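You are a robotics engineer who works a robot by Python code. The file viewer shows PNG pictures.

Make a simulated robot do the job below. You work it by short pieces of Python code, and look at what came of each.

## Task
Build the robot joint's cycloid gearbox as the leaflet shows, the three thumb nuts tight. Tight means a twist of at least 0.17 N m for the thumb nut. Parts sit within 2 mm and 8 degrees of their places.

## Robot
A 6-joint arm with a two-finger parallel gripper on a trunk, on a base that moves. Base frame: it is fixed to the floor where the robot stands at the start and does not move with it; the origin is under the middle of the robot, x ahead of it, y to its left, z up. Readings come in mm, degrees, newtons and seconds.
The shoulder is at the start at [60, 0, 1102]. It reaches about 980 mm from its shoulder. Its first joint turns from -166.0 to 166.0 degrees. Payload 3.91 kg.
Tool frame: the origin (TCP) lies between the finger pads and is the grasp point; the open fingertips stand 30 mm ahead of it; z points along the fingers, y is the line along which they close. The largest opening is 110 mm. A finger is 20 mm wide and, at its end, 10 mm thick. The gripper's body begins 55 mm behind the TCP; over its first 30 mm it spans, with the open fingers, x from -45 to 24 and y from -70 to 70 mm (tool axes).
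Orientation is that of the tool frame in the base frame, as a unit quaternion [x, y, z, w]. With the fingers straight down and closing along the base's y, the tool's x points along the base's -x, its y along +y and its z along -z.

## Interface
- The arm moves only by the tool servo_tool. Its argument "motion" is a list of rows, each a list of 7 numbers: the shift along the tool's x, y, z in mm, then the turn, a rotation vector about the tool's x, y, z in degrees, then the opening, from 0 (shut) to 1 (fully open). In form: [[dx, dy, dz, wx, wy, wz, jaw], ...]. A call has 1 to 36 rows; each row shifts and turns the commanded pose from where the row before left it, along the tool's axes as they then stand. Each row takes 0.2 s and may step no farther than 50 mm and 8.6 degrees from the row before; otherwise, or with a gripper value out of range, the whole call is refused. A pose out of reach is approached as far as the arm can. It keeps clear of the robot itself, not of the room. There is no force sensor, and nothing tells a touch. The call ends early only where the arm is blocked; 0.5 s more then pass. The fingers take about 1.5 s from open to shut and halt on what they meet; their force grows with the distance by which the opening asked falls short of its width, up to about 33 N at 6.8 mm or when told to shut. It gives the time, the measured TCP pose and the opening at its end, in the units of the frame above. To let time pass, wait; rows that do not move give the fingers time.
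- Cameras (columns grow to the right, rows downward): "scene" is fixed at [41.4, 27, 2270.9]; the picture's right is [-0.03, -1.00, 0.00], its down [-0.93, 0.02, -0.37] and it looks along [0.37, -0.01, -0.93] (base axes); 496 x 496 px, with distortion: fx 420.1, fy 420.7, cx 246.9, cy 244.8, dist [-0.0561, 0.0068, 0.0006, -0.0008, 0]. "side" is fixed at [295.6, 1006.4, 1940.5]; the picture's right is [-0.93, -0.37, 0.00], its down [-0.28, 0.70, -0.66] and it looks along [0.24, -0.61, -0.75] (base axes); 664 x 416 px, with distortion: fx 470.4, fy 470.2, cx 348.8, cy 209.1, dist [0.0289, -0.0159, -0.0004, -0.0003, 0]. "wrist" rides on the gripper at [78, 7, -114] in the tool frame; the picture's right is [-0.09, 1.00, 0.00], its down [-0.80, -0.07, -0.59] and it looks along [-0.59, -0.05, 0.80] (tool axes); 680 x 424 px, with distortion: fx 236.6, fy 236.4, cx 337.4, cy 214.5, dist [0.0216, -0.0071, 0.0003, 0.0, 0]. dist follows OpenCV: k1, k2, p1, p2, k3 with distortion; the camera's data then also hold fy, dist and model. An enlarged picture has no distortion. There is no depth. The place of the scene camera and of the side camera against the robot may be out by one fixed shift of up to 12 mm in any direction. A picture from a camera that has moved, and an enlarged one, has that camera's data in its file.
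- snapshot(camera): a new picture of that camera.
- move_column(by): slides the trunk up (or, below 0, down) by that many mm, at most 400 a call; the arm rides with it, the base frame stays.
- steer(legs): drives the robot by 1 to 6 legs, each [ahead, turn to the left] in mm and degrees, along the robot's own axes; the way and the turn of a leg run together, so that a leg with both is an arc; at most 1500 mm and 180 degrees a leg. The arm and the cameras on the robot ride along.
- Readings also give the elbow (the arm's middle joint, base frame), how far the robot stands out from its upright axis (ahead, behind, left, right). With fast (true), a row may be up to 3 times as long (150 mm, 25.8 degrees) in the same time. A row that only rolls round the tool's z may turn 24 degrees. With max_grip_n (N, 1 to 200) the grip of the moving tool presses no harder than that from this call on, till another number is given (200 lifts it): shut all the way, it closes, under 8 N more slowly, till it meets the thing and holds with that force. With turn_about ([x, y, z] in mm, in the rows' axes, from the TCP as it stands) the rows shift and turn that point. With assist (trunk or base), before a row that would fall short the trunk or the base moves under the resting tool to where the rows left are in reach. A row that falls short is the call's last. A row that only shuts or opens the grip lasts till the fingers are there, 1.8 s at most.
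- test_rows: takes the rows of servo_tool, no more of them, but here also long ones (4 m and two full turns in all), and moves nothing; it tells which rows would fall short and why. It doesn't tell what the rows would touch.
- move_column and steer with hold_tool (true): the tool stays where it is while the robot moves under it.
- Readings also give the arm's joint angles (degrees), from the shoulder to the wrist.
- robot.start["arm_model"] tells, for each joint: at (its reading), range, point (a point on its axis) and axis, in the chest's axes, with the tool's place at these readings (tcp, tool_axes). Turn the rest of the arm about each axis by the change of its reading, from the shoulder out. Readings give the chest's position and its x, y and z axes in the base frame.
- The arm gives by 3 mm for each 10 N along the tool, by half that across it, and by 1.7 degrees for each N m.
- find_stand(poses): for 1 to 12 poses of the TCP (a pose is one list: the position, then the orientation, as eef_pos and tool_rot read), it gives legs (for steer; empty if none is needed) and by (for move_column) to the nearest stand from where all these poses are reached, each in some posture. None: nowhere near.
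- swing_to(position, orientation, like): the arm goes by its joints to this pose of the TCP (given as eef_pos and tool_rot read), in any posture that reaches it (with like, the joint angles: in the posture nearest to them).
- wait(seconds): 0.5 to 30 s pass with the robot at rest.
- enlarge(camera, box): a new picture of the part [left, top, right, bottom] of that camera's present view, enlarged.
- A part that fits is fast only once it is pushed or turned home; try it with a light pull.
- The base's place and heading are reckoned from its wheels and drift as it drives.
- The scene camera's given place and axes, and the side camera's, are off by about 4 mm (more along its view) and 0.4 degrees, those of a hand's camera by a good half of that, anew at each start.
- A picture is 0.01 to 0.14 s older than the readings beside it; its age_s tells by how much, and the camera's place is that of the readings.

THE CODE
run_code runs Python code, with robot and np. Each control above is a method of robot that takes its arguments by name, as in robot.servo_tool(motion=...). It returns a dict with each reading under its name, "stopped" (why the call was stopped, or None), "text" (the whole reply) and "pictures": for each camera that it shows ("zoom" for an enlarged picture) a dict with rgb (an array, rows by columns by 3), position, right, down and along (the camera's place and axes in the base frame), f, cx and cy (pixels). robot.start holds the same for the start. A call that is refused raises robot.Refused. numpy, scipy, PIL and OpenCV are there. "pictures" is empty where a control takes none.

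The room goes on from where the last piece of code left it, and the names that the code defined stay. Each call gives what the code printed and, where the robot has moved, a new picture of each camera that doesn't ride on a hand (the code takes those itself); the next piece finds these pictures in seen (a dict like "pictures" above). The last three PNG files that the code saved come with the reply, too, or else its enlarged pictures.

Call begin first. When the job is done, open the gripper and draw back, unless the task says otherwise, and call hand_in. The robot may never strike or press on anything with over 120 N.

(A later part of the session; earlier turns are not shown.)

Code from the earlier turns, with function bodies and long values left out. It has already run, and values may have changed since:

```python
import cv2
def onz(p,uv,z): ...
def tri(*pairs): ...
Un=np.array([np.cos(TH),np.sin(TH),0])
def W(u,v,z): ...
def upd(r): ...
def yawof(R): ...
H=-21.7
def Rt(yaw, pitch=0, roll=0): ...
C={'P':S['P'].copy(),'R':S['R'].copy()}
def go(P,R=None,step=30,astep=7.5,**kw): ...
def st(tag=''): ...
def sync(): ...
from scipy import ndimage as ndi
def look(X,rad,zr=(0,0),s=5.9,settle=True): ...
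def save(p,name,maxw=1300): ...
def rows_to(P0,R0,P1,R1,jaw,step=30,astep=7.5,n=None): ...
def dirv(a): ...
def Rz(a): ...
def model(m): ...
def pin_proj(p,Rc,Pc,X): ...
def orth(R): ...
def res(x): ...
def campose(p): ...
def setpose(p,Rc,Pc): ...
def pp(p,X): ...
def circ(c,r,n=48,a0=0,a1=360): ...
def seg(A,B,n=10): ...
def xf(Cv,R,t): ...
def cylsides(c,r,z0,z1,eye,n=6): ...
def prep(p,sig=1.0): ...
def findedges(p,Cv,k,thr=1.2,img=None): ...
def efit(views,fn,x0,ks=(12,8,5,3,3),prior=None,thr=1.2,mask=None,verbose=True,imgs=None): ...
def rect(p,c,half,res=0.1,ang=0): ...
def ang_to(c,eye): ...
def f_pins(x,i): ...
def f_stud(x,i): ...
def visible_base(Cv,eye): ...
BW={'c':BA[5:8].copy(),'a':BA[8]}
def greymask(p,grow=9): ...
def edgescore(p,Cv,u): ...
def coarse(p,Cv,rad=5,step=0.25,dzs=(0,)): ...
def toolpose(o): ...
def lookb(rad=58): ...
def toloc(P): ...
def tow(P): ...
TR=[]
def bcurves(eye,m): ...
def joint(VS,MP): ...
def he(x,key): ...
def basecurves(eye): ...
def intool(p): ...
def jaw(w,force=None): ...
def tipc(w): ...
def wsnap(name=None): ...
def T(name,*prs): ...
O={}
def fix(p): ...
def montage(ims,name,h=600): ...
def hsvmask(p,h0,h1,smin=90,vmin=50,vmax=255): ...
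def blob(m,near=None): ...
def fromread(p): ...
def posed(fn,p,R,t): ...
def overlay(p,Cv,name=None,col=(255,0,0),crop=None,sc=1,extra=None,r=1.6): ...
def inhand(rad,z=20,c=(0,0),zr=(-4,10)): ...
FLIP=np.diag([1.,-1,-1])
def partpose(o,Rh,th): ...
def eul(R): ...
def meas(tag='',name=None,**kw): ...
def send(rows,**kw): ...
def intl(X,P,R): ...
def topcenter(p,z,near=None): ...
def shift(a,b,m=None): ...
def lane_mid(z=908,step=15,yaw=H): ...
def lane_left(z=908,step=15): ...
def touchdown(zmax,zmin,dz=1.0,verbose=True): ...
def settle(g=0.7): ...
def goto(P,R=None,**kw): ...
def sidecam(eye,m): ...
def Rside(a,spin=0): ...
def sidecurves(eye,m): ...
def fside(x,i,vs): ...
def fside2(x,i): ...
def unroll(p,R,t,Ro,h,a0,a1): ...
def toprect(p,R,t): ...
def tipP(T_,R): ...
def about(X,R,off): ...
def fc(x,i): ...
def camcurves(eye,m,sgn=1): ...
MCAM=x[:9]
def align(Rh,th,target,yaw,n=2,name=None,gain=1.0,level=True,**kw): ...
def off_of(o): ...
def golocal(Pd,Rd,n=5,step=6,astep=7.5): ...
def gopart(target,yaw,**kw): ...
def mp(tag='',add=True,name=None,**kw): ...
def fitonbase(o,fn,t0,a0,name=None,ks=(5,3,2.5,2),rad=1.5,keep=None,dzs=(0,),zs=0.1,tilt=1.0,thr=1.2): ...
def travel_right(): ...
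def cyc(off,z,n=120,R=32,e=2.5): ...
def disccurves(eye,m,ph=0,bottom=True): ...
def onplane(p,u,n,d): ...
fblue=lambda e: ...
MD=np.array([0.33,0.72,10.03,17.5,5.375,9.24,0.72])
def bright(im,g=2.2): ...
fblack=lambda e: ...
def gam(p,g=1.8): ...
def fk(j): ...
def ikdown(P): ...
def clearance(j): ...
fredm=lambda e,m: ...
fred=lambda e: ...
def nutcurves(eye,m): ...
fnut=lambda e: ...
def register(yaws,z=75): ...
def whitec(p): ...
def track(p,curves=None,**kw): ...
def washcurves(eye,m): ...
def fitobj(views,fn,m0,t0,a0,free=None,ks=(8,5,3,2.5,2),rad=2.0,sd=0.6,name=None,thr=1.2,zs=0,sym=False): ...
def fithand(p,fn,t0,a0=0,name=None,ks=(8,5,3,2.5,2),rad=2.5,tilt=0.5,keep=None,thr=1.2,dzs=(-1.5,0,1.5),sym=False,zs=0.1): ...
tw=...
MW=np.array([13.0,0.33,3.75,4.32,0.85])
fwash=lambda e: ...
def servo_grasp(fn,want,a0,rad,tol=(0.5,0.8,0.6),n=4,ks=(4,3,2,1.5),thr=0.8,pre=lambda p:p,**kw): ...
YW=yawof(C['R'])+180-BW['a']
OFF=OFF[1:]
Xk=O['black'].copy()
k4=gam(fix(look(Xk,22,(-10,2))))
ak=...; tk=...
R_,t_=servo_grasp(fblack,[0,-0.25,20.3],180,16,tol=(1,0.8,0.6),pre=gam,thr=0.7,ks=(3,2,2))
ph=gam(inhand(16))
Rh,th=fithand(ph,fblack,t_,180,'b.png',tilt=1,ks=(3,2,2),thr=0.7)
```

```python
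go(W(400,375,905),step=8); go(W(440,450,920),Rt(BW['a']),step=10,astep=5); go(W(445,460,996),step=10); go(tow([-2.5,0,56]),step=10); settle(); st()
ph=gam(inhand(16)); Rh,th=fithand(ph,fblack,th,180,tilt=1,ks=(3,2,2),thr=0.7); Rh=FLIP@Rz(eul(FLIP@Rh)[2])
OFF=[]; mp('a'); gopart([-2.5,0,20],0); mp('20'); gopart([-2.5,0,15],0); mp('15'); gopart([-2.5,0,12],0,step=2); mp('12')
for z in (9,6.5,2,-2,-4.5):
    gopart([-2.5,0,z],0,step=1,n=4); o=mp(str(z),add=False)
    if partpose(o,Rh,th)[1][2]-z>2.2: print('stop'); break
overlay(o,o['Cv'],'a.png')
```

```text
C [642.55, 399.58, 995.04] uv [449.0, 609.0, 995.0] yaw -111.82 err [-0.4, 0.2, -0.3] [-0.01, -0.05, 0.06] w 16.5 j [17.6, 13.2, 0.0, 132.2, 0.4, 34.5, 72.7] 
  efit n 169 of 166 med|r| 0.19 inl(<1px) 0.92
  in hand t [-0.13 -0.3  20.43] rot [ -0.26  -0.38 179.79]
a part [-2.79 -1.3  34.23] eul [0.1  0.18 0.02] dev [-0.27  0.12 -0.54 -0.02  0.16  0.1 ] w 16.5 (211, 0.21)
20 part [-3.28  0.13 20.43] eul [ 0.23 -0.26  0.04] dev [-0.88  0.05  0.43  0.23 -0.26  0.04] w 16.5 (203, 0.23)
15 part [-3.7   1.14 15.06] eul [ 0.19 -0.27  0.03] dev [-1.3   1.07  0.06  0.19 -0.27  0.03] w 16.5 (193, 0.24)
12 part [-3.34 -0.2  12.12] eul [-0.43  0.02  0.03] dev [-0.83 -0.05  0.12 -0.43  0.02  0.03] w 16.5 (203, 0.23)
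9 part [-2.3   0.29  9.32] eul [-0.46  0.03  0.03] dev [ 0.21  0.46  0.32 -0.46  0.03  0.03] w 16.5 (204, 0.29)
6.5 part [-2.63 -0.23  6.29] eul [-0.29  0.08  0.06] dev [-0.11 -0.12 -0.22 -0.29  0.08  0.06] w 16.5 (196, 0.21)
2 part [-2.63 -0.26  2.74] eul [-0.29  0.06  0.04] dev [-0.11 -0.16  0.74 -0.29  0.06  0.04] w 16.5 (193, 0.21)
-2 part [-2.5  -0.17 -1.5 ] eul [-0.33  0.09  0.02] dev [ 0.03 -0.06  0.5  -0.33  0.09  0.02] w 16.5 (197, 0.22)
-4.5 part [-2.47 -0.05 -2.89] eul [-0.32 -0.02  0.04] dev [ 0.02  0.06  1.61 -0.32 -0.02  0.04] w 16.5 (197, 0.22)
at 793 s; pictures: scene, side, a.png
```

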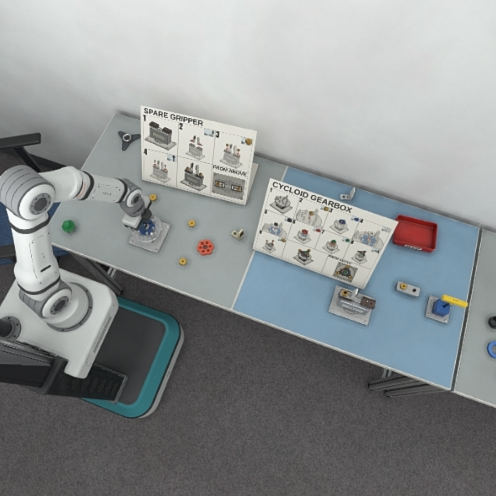

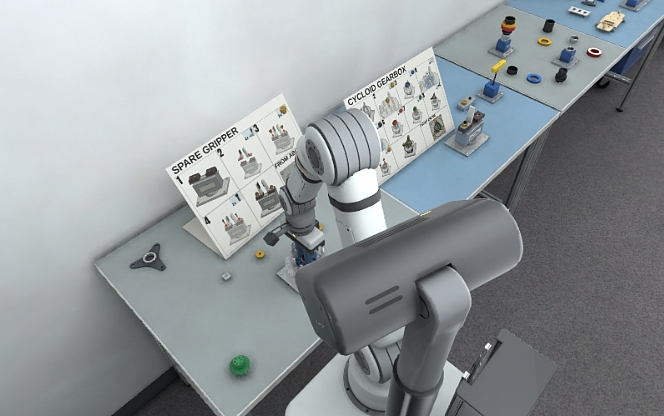

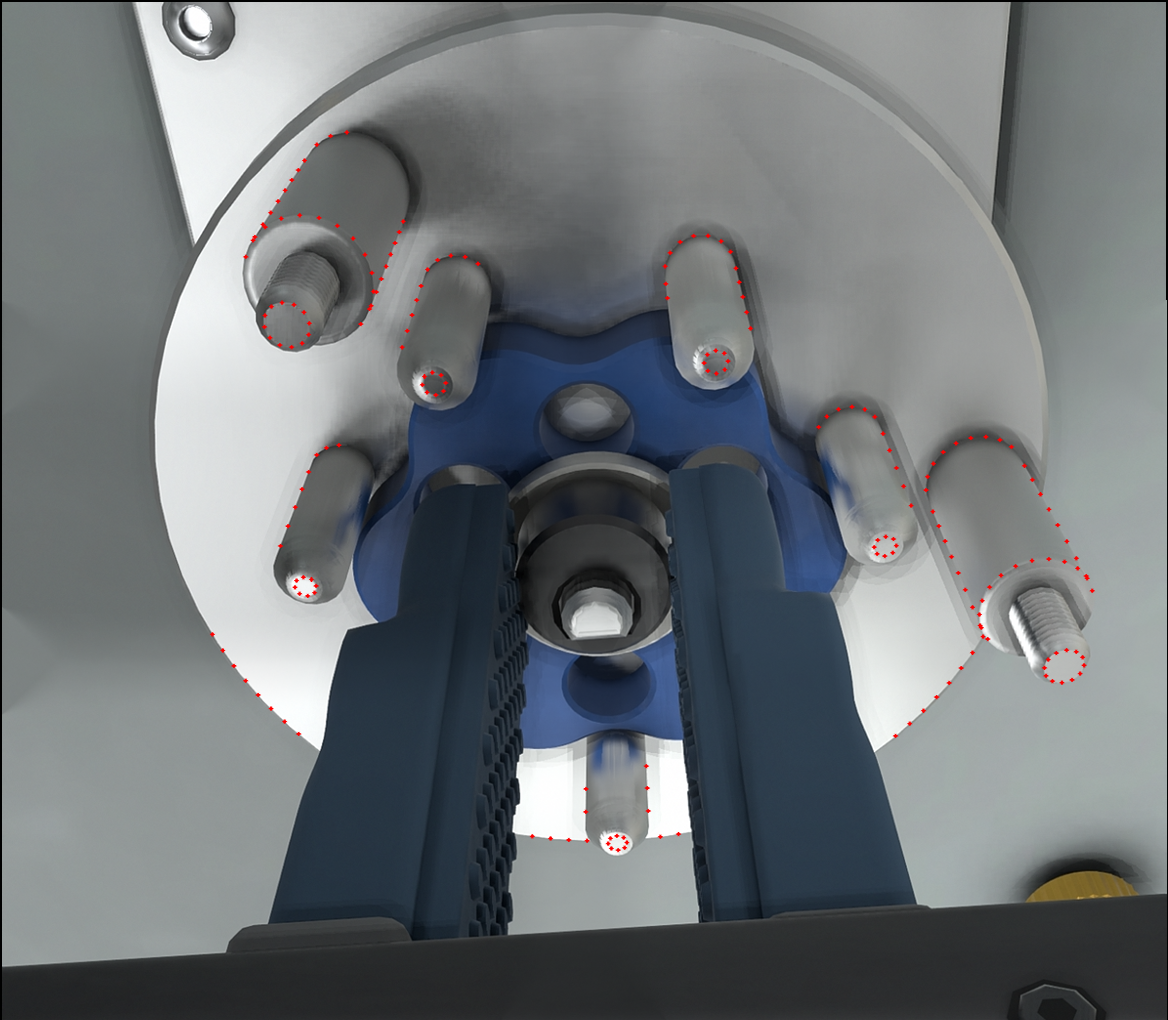

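```python
gopart([-2.5,0,-5.8],0,step=1,n=4); o=mp('press',add=False); gopart([-2.5,0,-3.8],0,step=1,n=4)
print(jaw(24)); gopart([-2.5,0,40],0,step=6,n=4); jaw(80); o=mp('clear',add=False)
fitonbase(gam(o),fblack,[-2.5,0,-3],0,'a.png',ks=(3,2,2),thr=0.7)
go(tow([0,0,75])); Xr=O['red'].copy(); Xr[2]=861; go(W(470,420,1000),Rt(-51.7)); goto(Xr+[0,0,60],Rt(-51.7),step=15)
r2=fix(look(Xr,42,(-8,4)))
_,tr,ar,d=fitobj([r2],fredm,MD,Xr,38.3,free=[],sd=0.01,rad=6,ks=(4,3,2,1.5),thr=0.8,name='b.png'); print(tr,ar)
yr=ar-90; go(tr+[0,0,24]-6.3*dirv(yr),Rt(yr),step=8)
R_,t_=servo_grasp(fred,[-6.3,-0.3,22.6],30,36,tol=(0.4,0.9,0.5),n=6)
print(jaw(0,force=200)); go(C['P']+[0,0,4],step=2); upd(robot.wait(seconds=2))
ph=inhand(36,22,(-6,0)); Rh,th=fithand(ph,fred,t_,30,'c.png',tilt=1,ks=(4,3,2,1.5),thr=0.8)
```

```text
press part [-2.46 -0.13 -2.89] eul [-0.01  0.04  0.04] dev [ 0.06 -0.13  2.91 -0.01  0.04  0.04] w 16.5 (193, 0.21)
23.9
clear part [-3.11 -0.3  39.79] eul [-0.11  0.    0.05] dev [-0.61 -0.26 -0.21 -0.11  0.    0.05] w 79.3 (275, 0.23)
  efit n 137 of 137 med|r| 0.40 inl(<1px) 0.85
  on base t [-2.84 -0.11 -1.68] eul [-1.43 -1.95  1.34]
  efit n 343 of 349 med|r| 0.10 inl(<1px) 1.00
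[583.17 189.1  860.55] 37.675765958218584
  efit n 356 of 356 med|r| 0.12 inl(<1px) 0.99
  in hand t [-4.53  1.38 23.01] rot [ 0.03 -0.37 29.92]
  efit n 354 of 356 med|r| 0.11 inl(<1px) 0.99
  in hand t [-5.6   0.42 23.14] rot [ 0.01 -0.36 29.92]
  efit n 355 of 356 med|r| 0.12 inl(<1px) 1.00
  in hand t [-6.17 -0.31 22.72] rot [ 0.03 -0.38 29.91]
58.8
  efit n 352 of 356 med|r| 0.12 inl(<1px) 0.99
  in hand t [-6.11 -0.31 22.49] rot [ 0.04 -0.36 29.91]
at 815 s; pictures: scene, side, a.png, b.png, c.png
```

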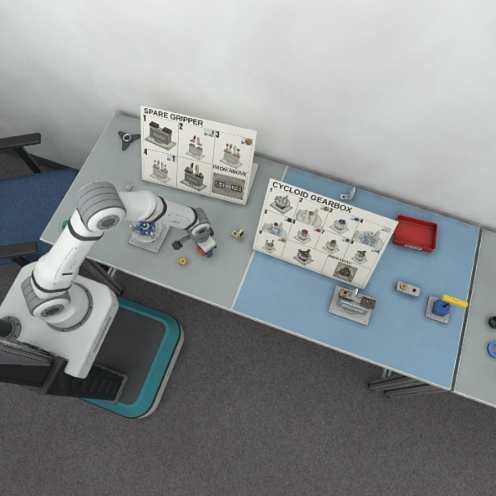

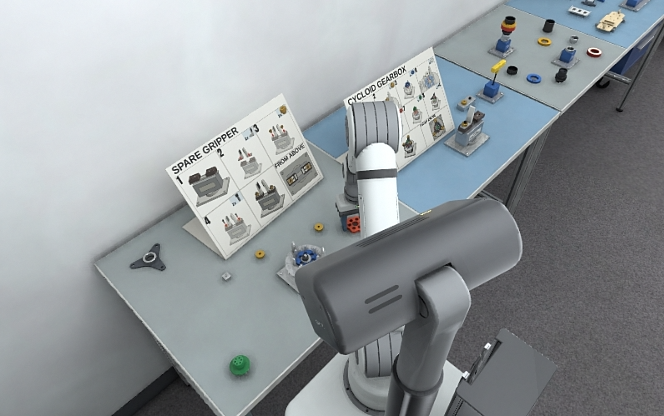

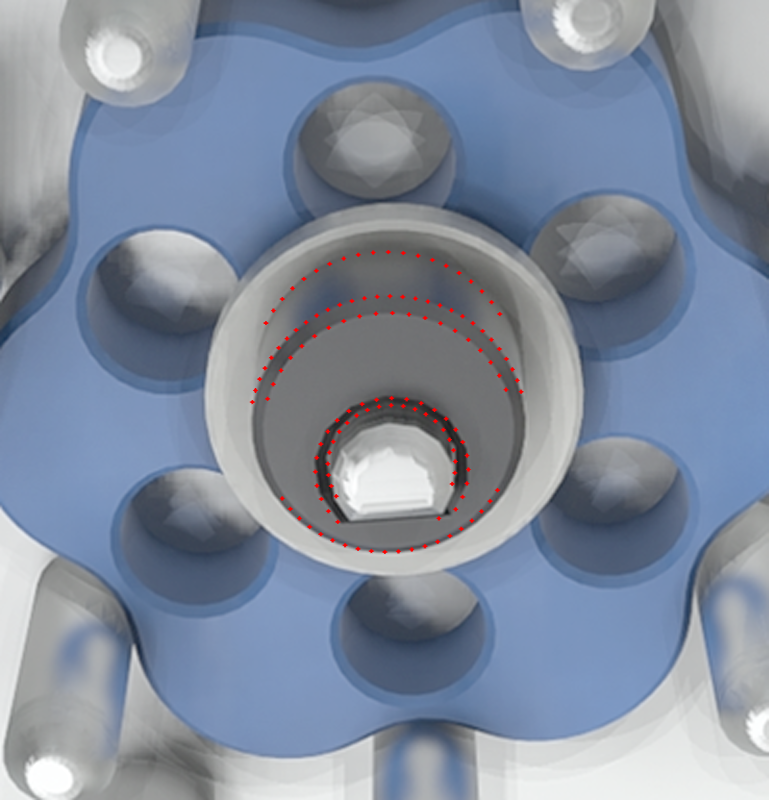

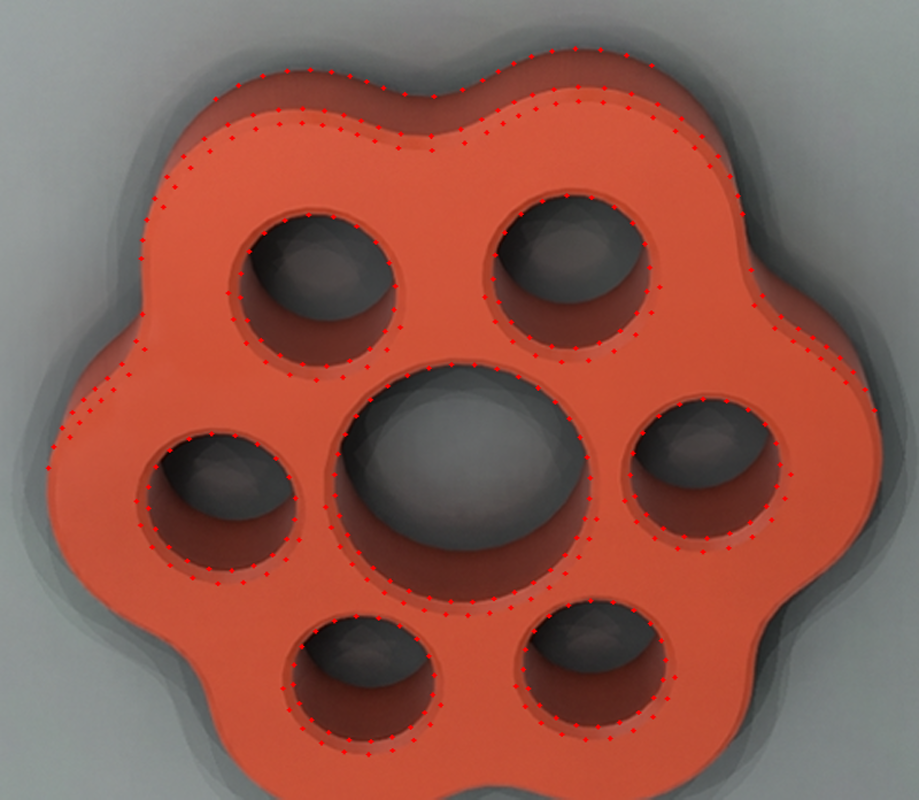

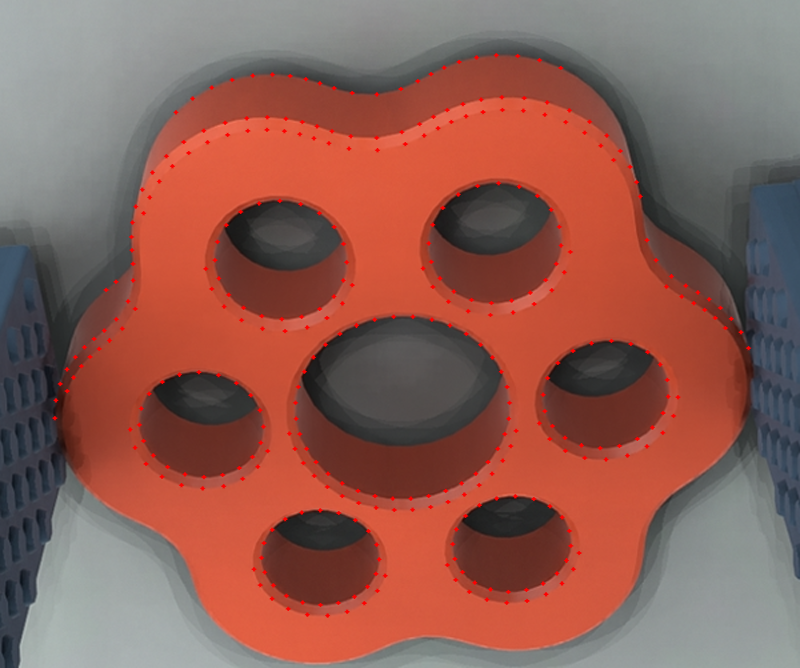

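```python
go(C['P']+[0,0,25],step=8); go(W(460,440,920),Rt(-82),step=10,astep=5); go(W(450,455,1000),step=10); go(tow([-8,-3,60]),step=10); settle(); st()
ph=inhand(36,22,(-6,0)); Rh,th=fithand(ph,fred,th,30,tilt=1,ks=(4,3,2,1.5),thr=0.8)
OFF=[]; mp('a'); gopart([-2.5,0,28],240); mp('28'); gopart([-2.5,0,20],240); mp('20'); gopart([-2.5,0,15],240,step=2); mp('15'); gopart([-2.5,0,12],240,step=2); o=mp('12')
for z in (9,6.5,4):
    gopart([-2.5,0,z],240,step=1,n=4); o=mp(str(z),add=False)
    if partpose(o,Rh,th)[1][2]-z>2.0: print('stop'); break
overlay(o,o['Cv'],'a.png')
ph=inhand(36,22,(-6,0)); fithand(ph,fred,th,30,tilt=1,ks=(4,3,2,1.5),thr=0.8)
```

```text
C [642.33, 403.06, 1000.37] uv [448.0, 611.0, 1001.0] yaw -82.09 err [-0.2, -1.0, 0.2] [0.03, -0.07, -0.04] w 58.8 j [17.1, 12.2, 0.0, 132.4, 0.2, 35.1, 43.8] 
  efit n 351 of 356 med|r| 0.15 inl(<1px) 0.99
  in hand t [-6.12 -0.32 22.49] rot [ 0.02 -0.36 29.92]
a part [-0.82  0.47 37.7 ] eul [  -0.25   -0.12 -120.29] dev [-0.52  0.23 -0.35  0.21 -0.02 -0.08] w 58.8 (122, 0.25)
28 part [-2.54  0.2  26.64] eul [  -0.22    0.07 -119.74] dev [ 0.03  0.11 -1.36  0.17  0.16  0.26] w 58.8 (119, 0.44)
20 part [-3.02 -0.78 20.68] eul [  -0.17   -0.18 -119.79] dev [-0.41 -0.77  0.71 -0.07  0.24  0.21] w 58.8 (137, 0.25)
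15 part [-3.03 -0.59 15.94] eul [  -0.17   -0.17 -119.78] dev [-0.43 -0.58  0.96 -0.06  0.24  0.22] w 58.8 (135, 0.26)
12 part [-2.88 -0.21 12.7 ] eul [   0.12    0.22 -120.27] dev [-0.48 -0.24  0.67  0.13 -0.22 -0.27] w 58.8 (121, 0.28)
9 part [-2.47  0.18  9.63] eul [   0.12    0.23 -120.27] dev [-0.15  0.05  0.58  0.16 -0.17 -0.22] w 58.8 (121, 0.27)
6.5 part [-2.16  0.41  6.38] eul [   0.11    0.25 -120.25] dev [ 0.16  0.27 -0.17  0.17 -0.18 -0.2 ] w 58.8 (137, 0.27)
4 part [-2.45  0.12  5.33] eul [   0.3    -0.04 -120.2 ] dev [-0.13  0.11  1.3  -0.16 -0.19 -0.15] w 58.8 (139, 0.26)
  efit n 358 of 356 med|r| 0.13 inl(<1px) 0.99
  in hand t [-6.12 -0.31 22.49] rot [ 0.02 -0.35 29.92]
at 835 s; pictures: scene, side, a.png
```

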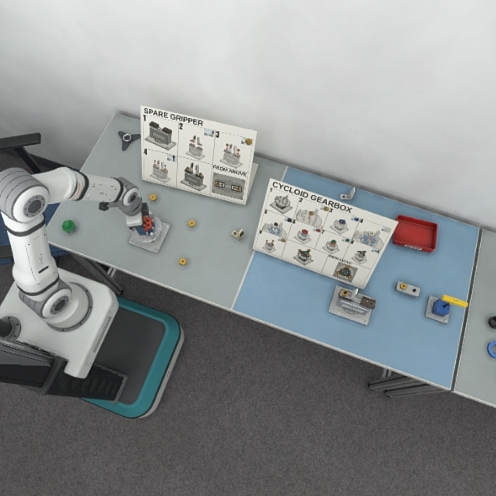

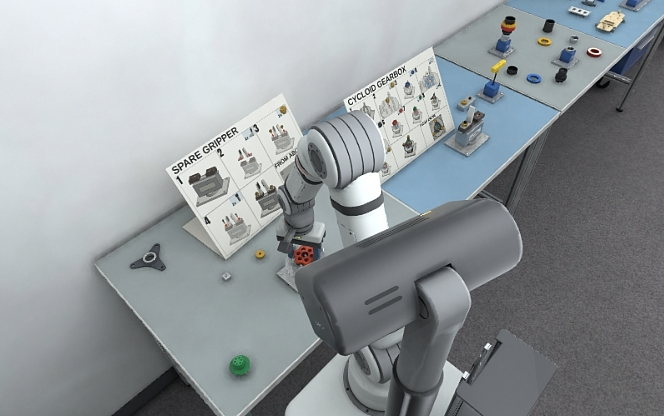

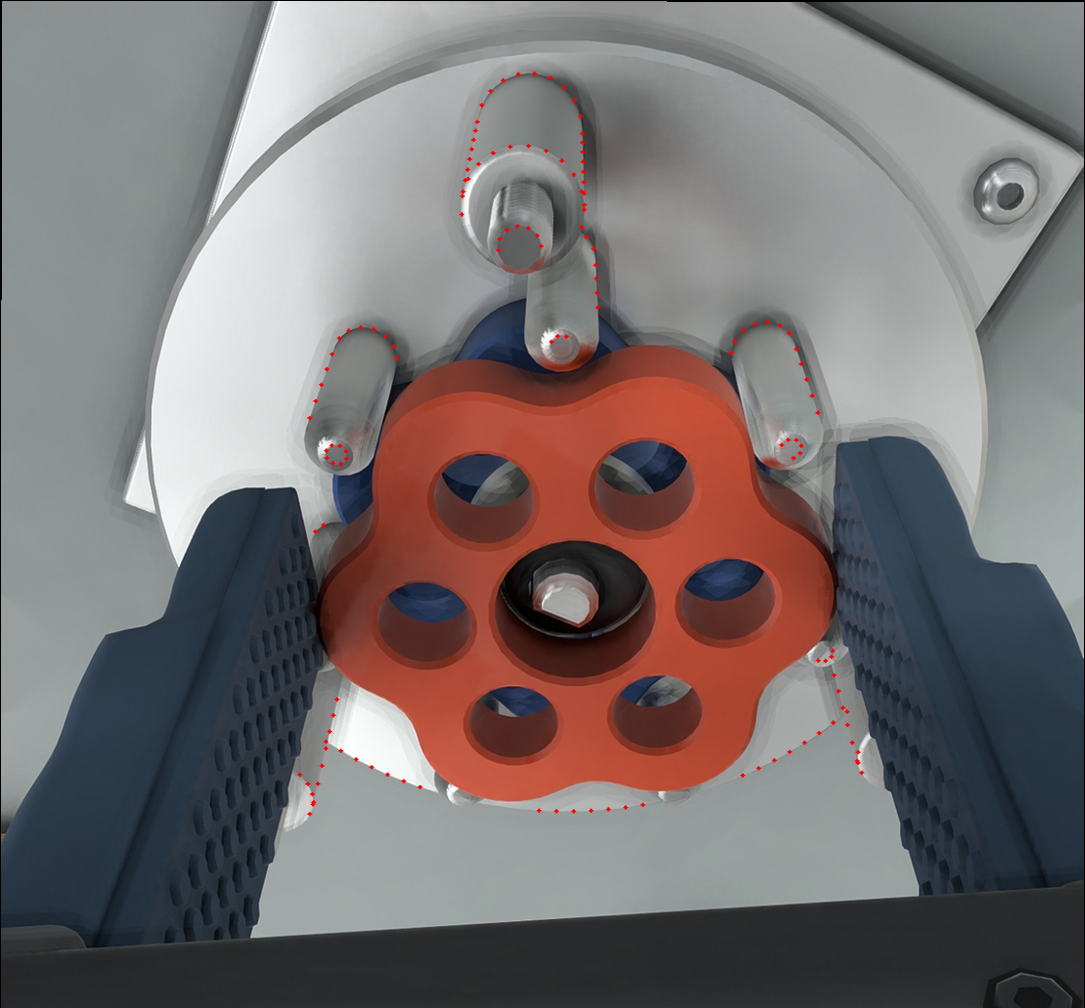

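```python
for z in (2.8,1.8):
    gopart([-2.5,0,z],240,step=1,n=4); o=mp(str(z),add=False)
    if partpose(o,Rh,th)[1][2]-z>2.0: print('stop'); break
overlay(o,o['Cv'],'a.png')
```

```text
2.8 part [-2.58 -0.1   4.97] eul [   0.38   -0.13 -120.21] dev [-0.27 -0.06  2.14 -0.28 -0.22 -0.16] w 58.8 (142, 0.26)
stop
at 836 s; pictures: scene, side, a.png
```

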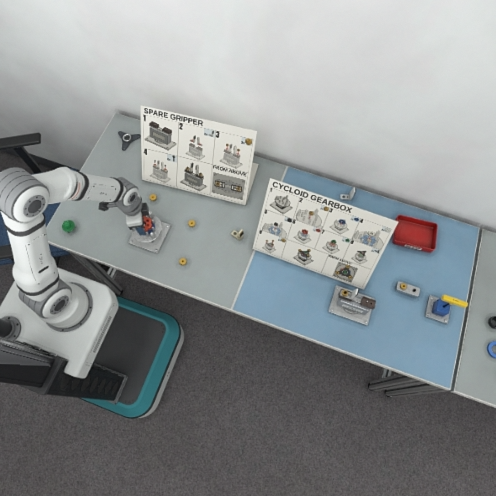

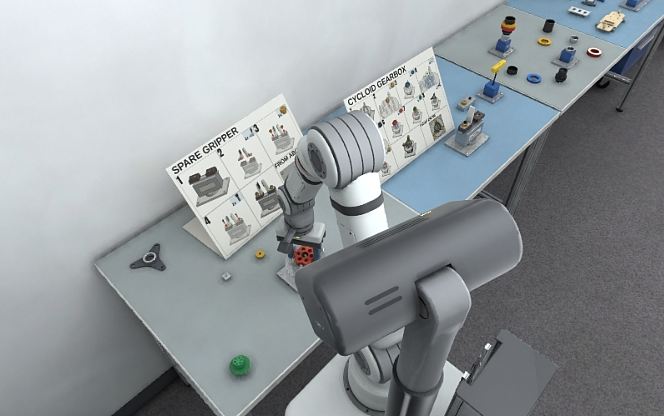

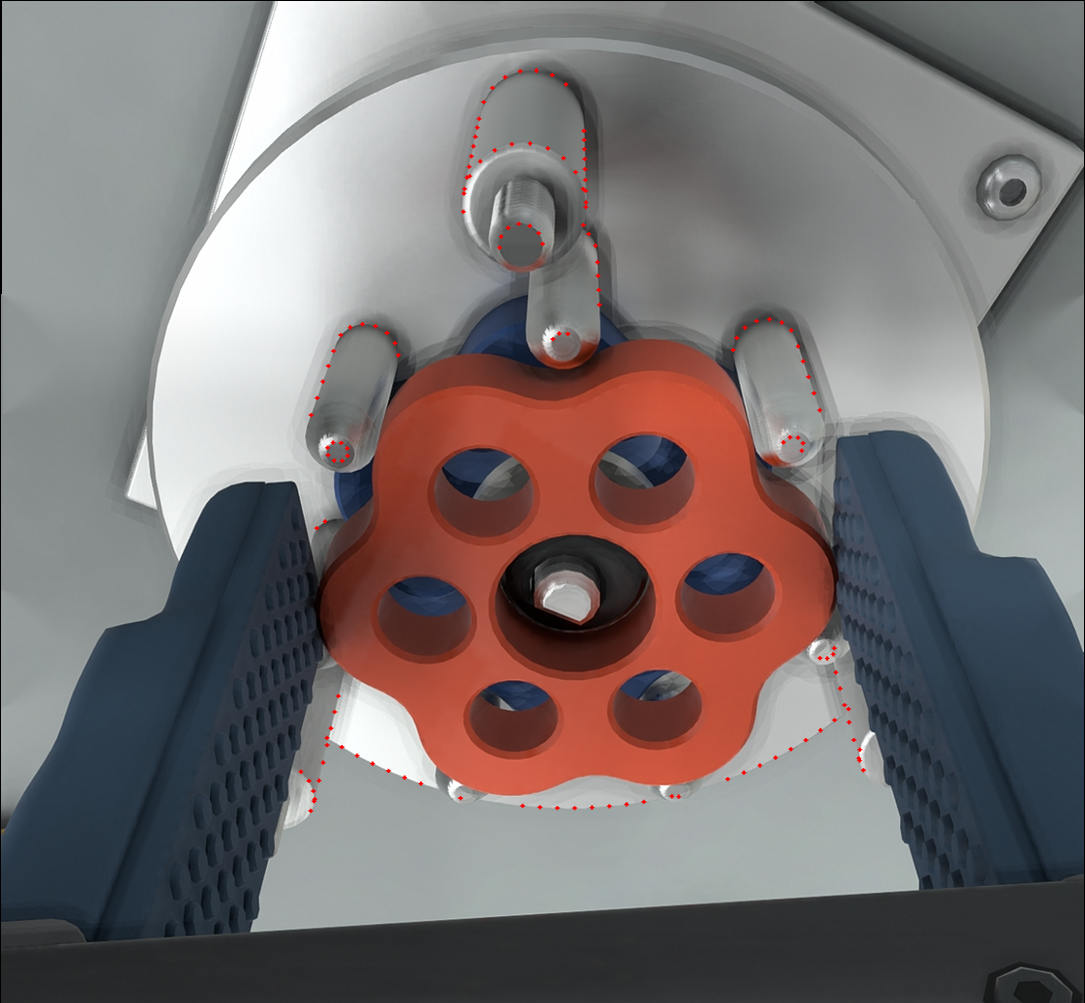

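```python
gopart([-2.5,0,4.2],240,step=1,n=4); o=mp('ease',add=False)
print(jaw(66)); upd(robot.wait(seconds=1)); gopart([-2.5,0,45],240,step=6,n=4); jaw(100); o=mp('clear',add=False)
fitonbase(o,fred,[-2.5,0,-3.4],0,'a.png',thr=0.8,dzs=(-1,0,1,2,4,6,8),rad=3)
```

```text
ease part [-2.53 -0.12  5.14] eul [   0.16   -0.25 -120.21] dev [-0.13 -0.09  0.94 -0.28  0.03 -0.16] w 58.8 (143, 0.24)
66.0
clear part [-1.42  0.47 45.39] eul [   0.23   -0.24 -120.23] dev [ 0.96  0.52  0.38 -0.3  -0.03 -0.18] w 100.0 (250, 0.21)
  efit n 350 of 348 med|r| 0.10 inl(<1px) 0.98
  on base t [-2.47 -0.35 -3.38] eul [ 0.09 -0.09 -0.06]
at 843 s; pictures: scene, side, a.png
```

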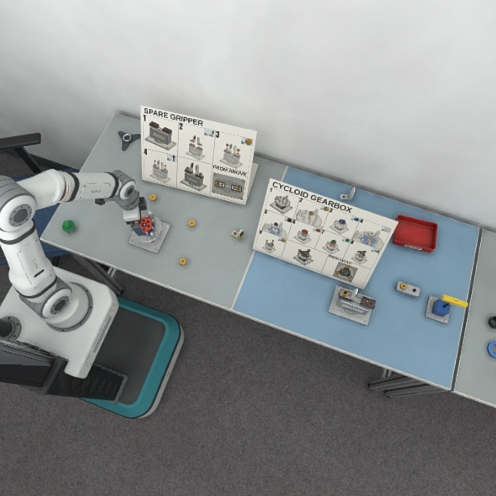

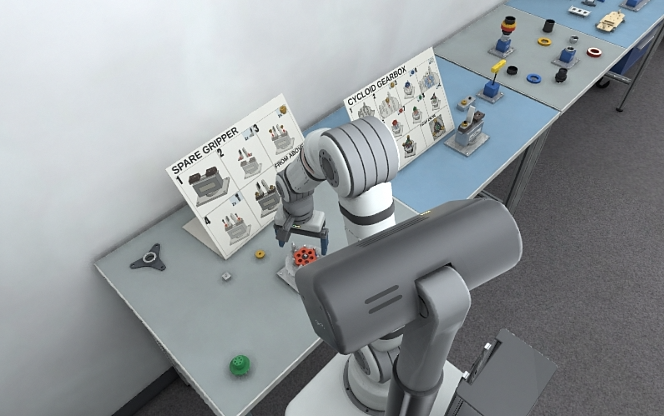

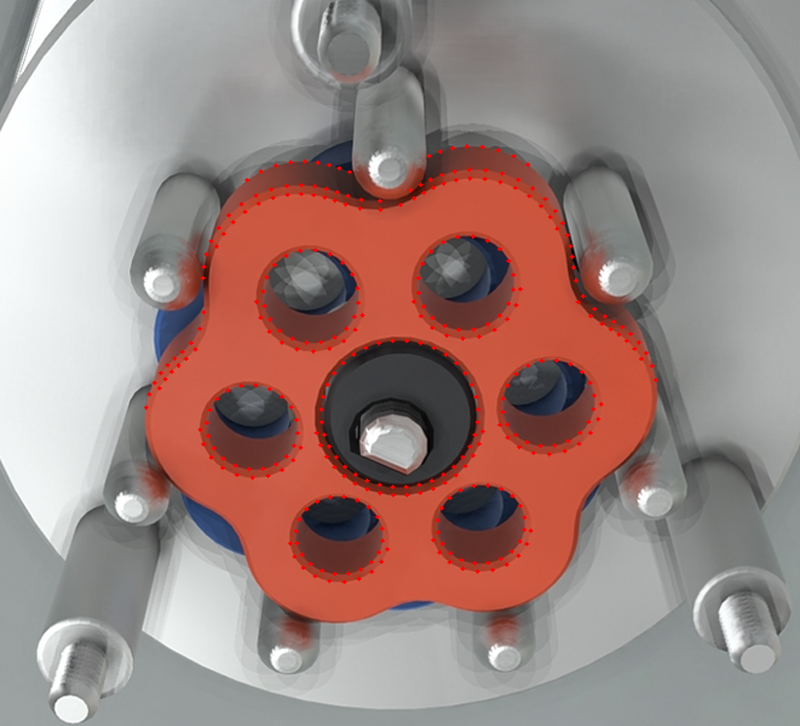

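```python
go(tow([0,0,90])); Xg=W(376,898,885)
go(W(430,800,1050),Rt(H+30)); goto(Xg+[0,0,130]+20*Un,Rt(H+30)); st(); G=[fix(look(Xg,38,(-35,15)))]
goto(Xg+[0,0,100]-55*dirv(H+110),Rt(H+110)); st(); G.append(fix(look(Xg,38,(-35,15))))
goto(Xg+[0,0,130],Rt(H+110)); goto(Xg+[0,0,100]-55*dirv(H+180),Rt(H+180)); st(); G.append(fix(look(Xg,38,(-35,15))))
montage(G,'a.png',800)
```

```text
C [699.5, 687.44, 1014.72] uv [395.0, 896.0, 1014.0] yaw 8.19 err [-0.7, -0.7, -0.4] [-0.01, 0.21, -0.17] w 100.0 j [-30.4, 8.8, 0.0, 134.2, 0.0, 37.2, 1.3] 
 C [679.37, 639.66, 984.8] uv [395.0, 844.0, 984.0] yaw 88.40 err [-0.6, -1.1, -0.3] [0.15, -0.05, 0.14] w 100.0 j [-22.6, 10.0, 0.0, 139.6, 0.3, 30.4, -87.4] 
 C [732.61, 674.92, 985.12] uv [431.0, 898.0, 985.0] yaw 158.26 err [0.2, -0.1, 0.2] [-0.19, 0.11, -0.05] w 100.0 j [-27.9, 15.8, 0.0, 130.3, -0.4, 34.0, -151.1]
at 863 s; pictures: scene, side, a.png
```

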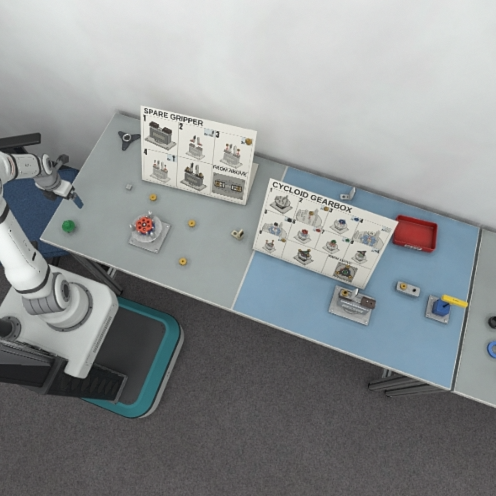

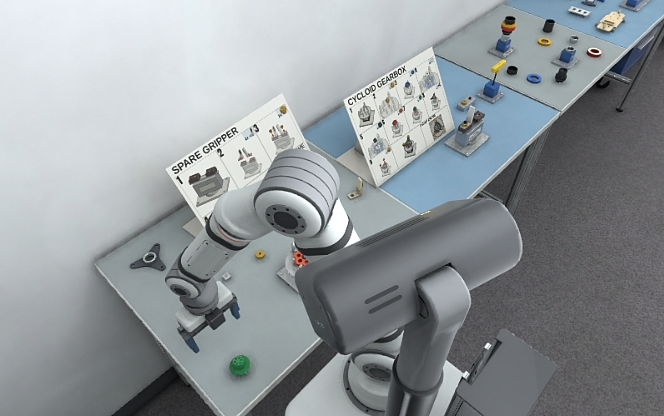

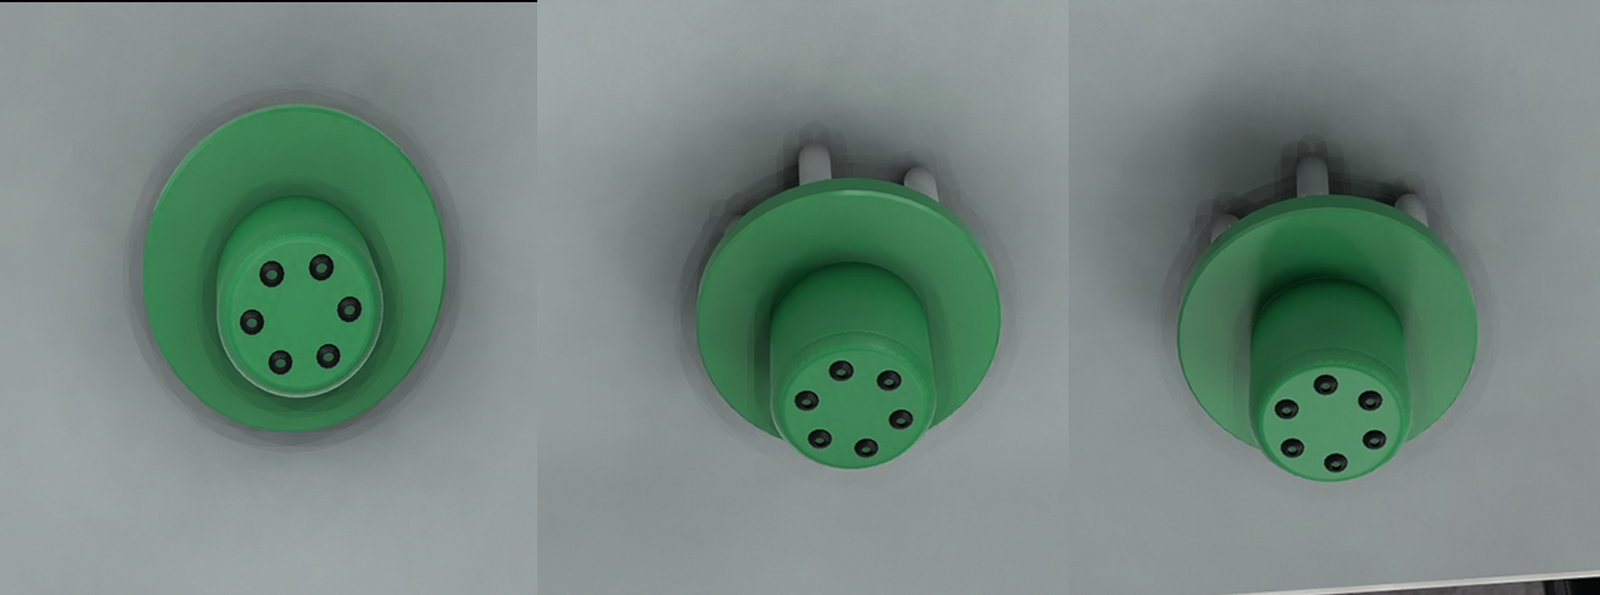

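```python
def bolts(p):
    g=cv2.GaussianBlur(p['rgb'].astype(np.float32),(0,0),1); gm=hsvmask(p,45,90,90,40); f=ndi.binary_fill_holes(blob(gm)[1])
    m=ndi.binary_fill_holes(f&(g[...,1]<62)&(g[...,1]-g[...,0]<22)); m=ndi.binary_opening(m,iterations=3)
    l,n=ndi.label(m); ar=ndi.sum(m,l,range(1,n+1)); i=np.argsort(-ar)[:6]; return np.array(ndi.center_of_mass(m,l,i+1))[:,::-1]
BB=[bolts(p) for p in G]; Xh,e=tri(*[(p,b.mean(0)) for p,b in zip(G,BB)]); print(Xh,e)
for p,b in zip(G,BB):
    Q=np.array([onz(p,u,Xh[2]) for u in b]); d=Q-Q.mean(0); print(np.linalg.norm(d,axis=1),np.sort(np.degrees(np.arctan2(d[:,1],d[:,0]))%60))
go(C['P']+[0,0,40]); yv=H+95
go(Xg+[0,0,140]-60*dirv(yv),Rt(yv)); goto(np.array([Xh[0],Xh[1],935])-75*dirv(yv),Rt(yv,28),step=15,astep=5); st()
G.append(fix(look([Xh[0],Xh[1],875],34,(-25,30)))); save(cv2.resize(G[-1]['rgb'],None,fx=2,fy=2,interpolation=cv2.INTER_CUBIC),'a.png')
```

```text
[675.74 697.71 899.46] [0.53, 0.47, 0.54]
[7.01 7.01 7.02 7.02 7.01 7.  ] [40.11 40.14 40.14 40.15 40.23 40.24]
[7.04 7.02 7.03 7.   7.01 7.01] [40.1  40.11 40.18 40.22 40.35 40.35]
[6.98 7.   6.99 6.97 6.99 6.95] [40.04 40.09 40.15 40.15 40.25 40.27]
 C [655.51, 625.13, 935.88] uv [380.0, 823.0, 937.0] yaw 73.36 err [2.0, -1.1, 1.3] [0.18, 0.03, 0.13] w 100.0 j [-1.3, 19.2, 0.0, 146.7, 62.9, 32.1, -152.6]
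at 870 s; pictures: scene, side, a.png
```

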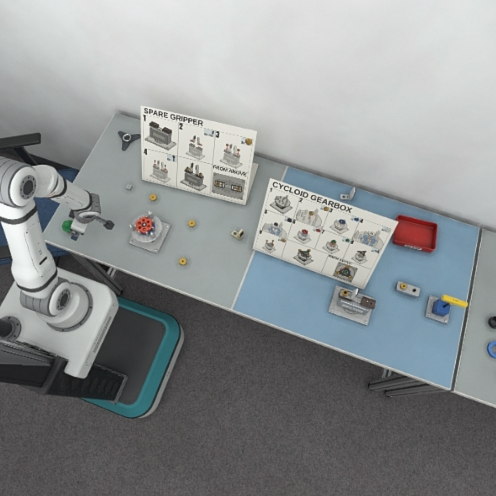

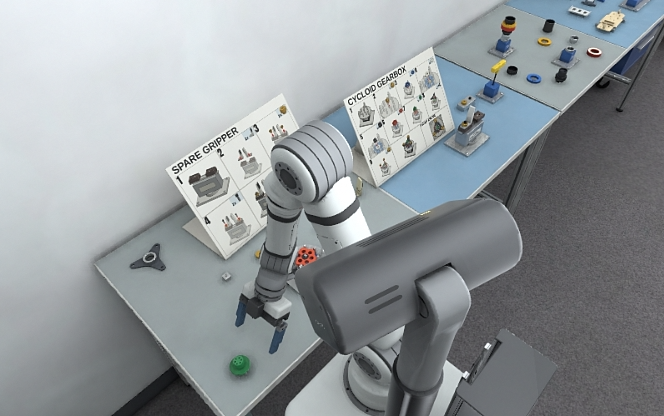

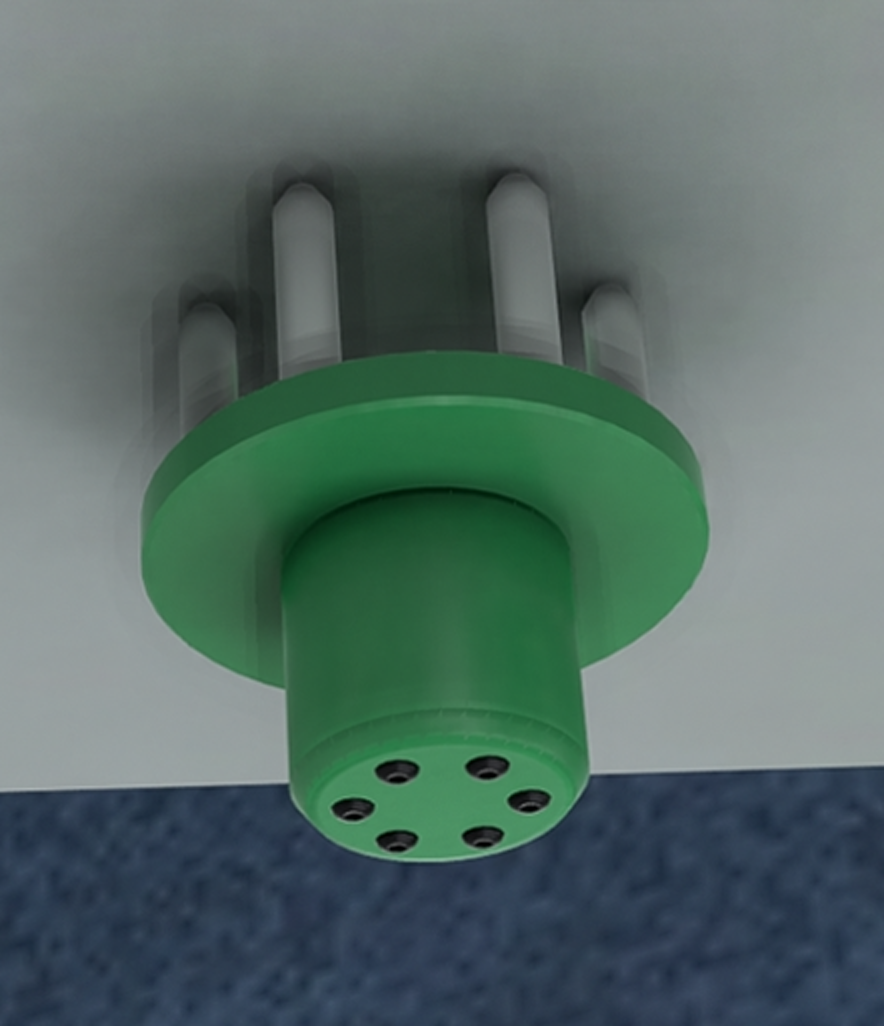

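```python
def greencurves(eye,m,pins=True):
    Rf,zf,tf,Rhb,rbolt,rp,dA,Rp,cw=m; a=ang_to([0,0],eye)
    L=[circ([0,0,zf-cw],Rf,50,a-100,a+100),circ([0,0,zf-tf+cw],Rf,24,a-55,a+55),cylsides([0,0],Rhb,zf+3,-4,eye,10),circ([0,0,zf],Rhb,16,a-60,a+60)]
    for k in range(6): L.append(circ(7*dirv(60*k),rbolt,12))
    if pins:
        for k in range(6):
            c=Rp*dirv(60*k+dA)
            if np.cos(np.radians(60*k-a))>0.3 and np.hypot(*eye[:2])>0.9*eye[2]: L.append(cylsides(c,rp,-43,-36,eye,8))
    return np.vstack(L)
mg=[22,-21.5,4,11,1.7,2.5,0,17.5,0.4]
Xt=Xh-[0,0,0.3]
for i in (0,3):
    overlay(G[i],posed(lambda e:greencurves(e,mg),G[i],Rz(40.2),Xt),'ab'[i>0]+'.png',crop=60,sc='auto')
```

```text
at 870 s; pictures: a.png, b.png
```

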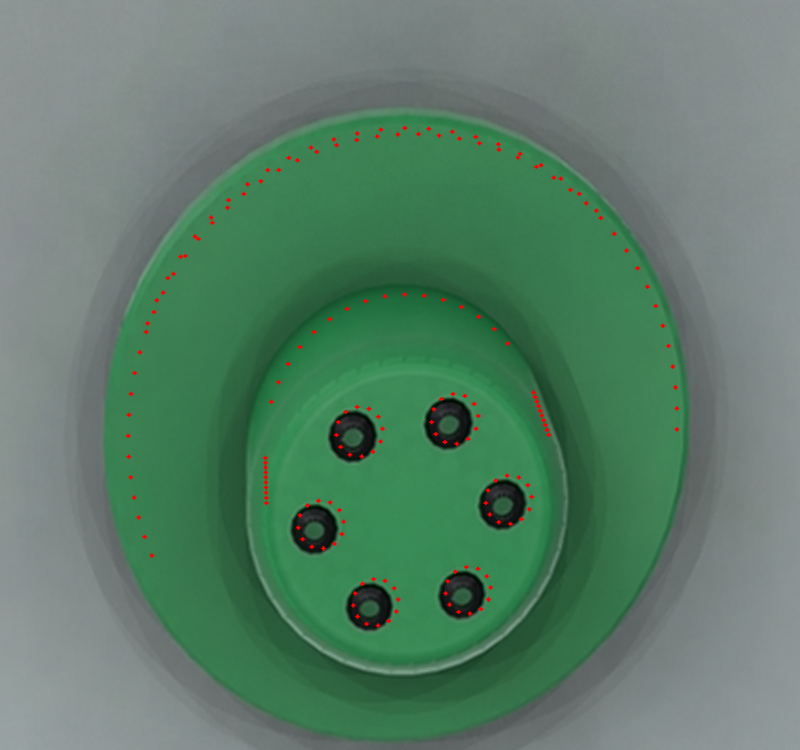

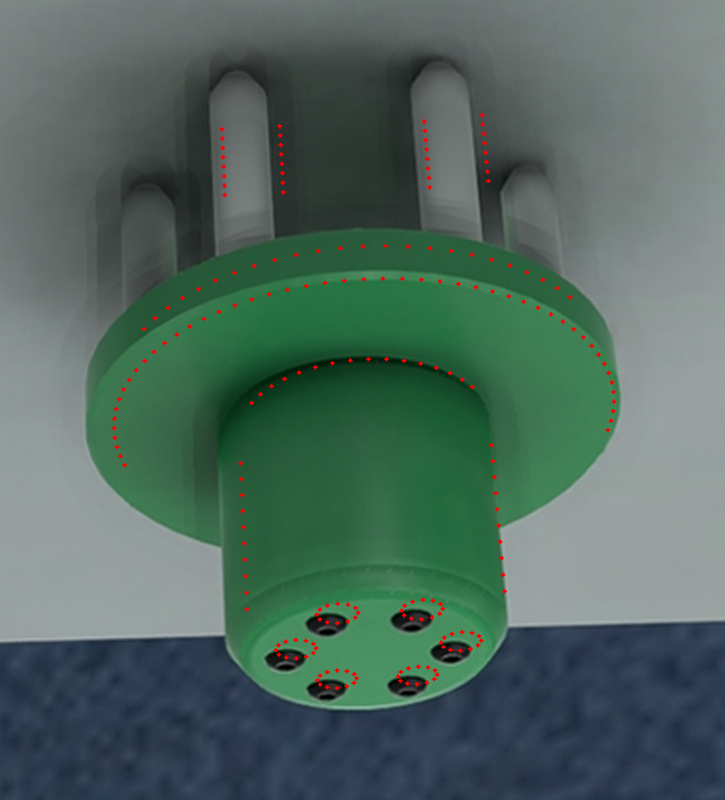

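```python
st()
print(len(G), Xh)
```

```text
C [655.51, 625.13, 935.88] uv [380.0, 823.0, 937.0] yaw 73.36 err [2.0, -1.1, 1.3] [0.18, 0.03, 0.13] w 100.0 j [-1.3, 19.2, 0.0, 146.7, 62.9, 32.1, -152.6] 
4 [675.74 697.71 899.46]
at 870 s; pictures: none, as the robot has not moved
```

```python
mg=[23.3,-21.7,5,11.9,1.7,2.5,0,17.5,0.4]
mg2,tg,ag,sh=fitobj(G,greencurves,mg,Xh,40.2,name='g_fit.png',ks=(5,3,2.5,2),rad=1.5)
print(mg2,tg,ag,sh)
```

```text
efit n 773 of 760 med|r| 0.11 inl(<1px) 0.97
[ 23.48 -21.97   5.09  11.99   1.69   2.51   0.1   17.5    0.54] [675.91 697.53 899.66] 40.192963961623704 [[ 0.07 -0.3  -0.05]
 [-0.63  0.07 -0.06]
 [-0.09  0.74 -0.34]
 [ 0.67 -0.35  0.5 ]]
at 870 s; pictures: g_fit.png
```

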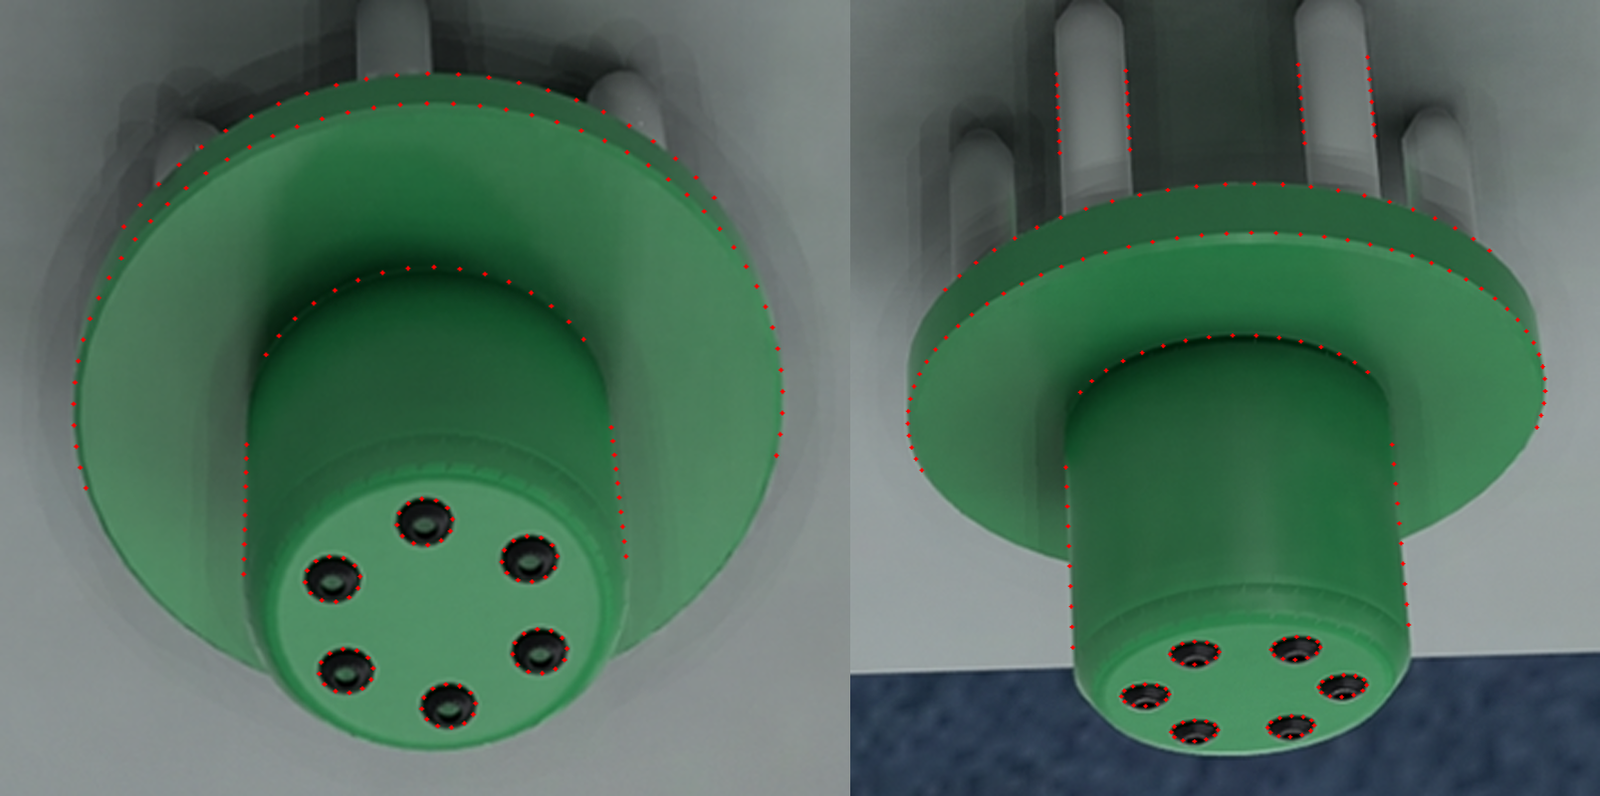

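```python
MG=mg2.copy(); MG[6]=0
fgreen=lambda eye: greencurves(eye,MG,pins=False)
for o in TR[-12:]:
    Rq,Pq=toolpose(o); print(np.round(Pq,1), np.round(o['position'],1))
sync(); go(C['P']+[0,0,60],step=20); go(np.array([675.9,697.5,1000]),Rt(73),step=20); st()
```

```text
[[-1. -0. -0.]
 [-0.  1. -0.]
 [ 0. -0. -1.]] [-81.6   5.7 174.2]
[[-0.9 -0.5 -0. ]
 [-0.5  0.9  0. ]
 [-0.   0.  -1. ]] [-76.9 -36.9 174.1]
[[-0.9 -0.5  0. ]
 [-0.5  0.9  0. ]
 [-0.   0.  -1. ]] [-78.5 -38.3 162.8]
[[-0.9 -0.5 -0. ]
 [-0.5  0.9  0. ]
 [-0.   0.  -1. ]] [-78.8 -38.6 157.1]
[[-0.9 -0.5 -0. ]
 [-0.5  0.9  0. ]
 [-0.   0.  -1. ]] [-78.9 -38.5 152.4]
[[-0.9 -0.5  0. ]
 [-0.5  0.9  0. ]
 [-0.   0.  -1. ]] [-80.1 -37.9 148.4]
[[-0.9 -0.5  0. ]
 [-0.5  0.9  0. ]
 [-0.   0.  -1. ]] [-79.7 -37.5 145.3]
[[-0.9 -0.5  0. ]
 [-0.5  0.9  0. ]
 [-0.   0.  -1. ]] [-79.4 -37.4 142. ]
[[-0.9 -0.5  0. ]
 [-0.5  0.9  0. ]
 [-0.  -0.  -1. ]] [-79.7 -36.9 141.2]
[[-0.9 -0.5  0. ]
 [-0.5  0.9  0. ]
 [-0.  -0.  -1. ]] [-79.9 -36.8 140.9]
[[-0.9 -0.5  0. ]
 [-0.5  0.9  0. ]
 [-0.  -0.  -1. ]] [-79.2 -36.9 141.4]
[[-0.9 -0.5  0. ]
 [-0.5  0.9 -0. ]
 [-0.  -0.  -1. ]] [-78.3 -36.2 181.6]
 C [675.9, 697.5, 1000.0] uv [371.0, 899.0, 1000.0] yaw 73.00 err [1.2, 1.0, -0.2] [-0.09, -0.07, -0.09] w 100.0 j [-33.2, 8.4, 0.0, 138.3, -0.2, 33.4, -60.8]
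at 873 s; pictures: scene, side
```

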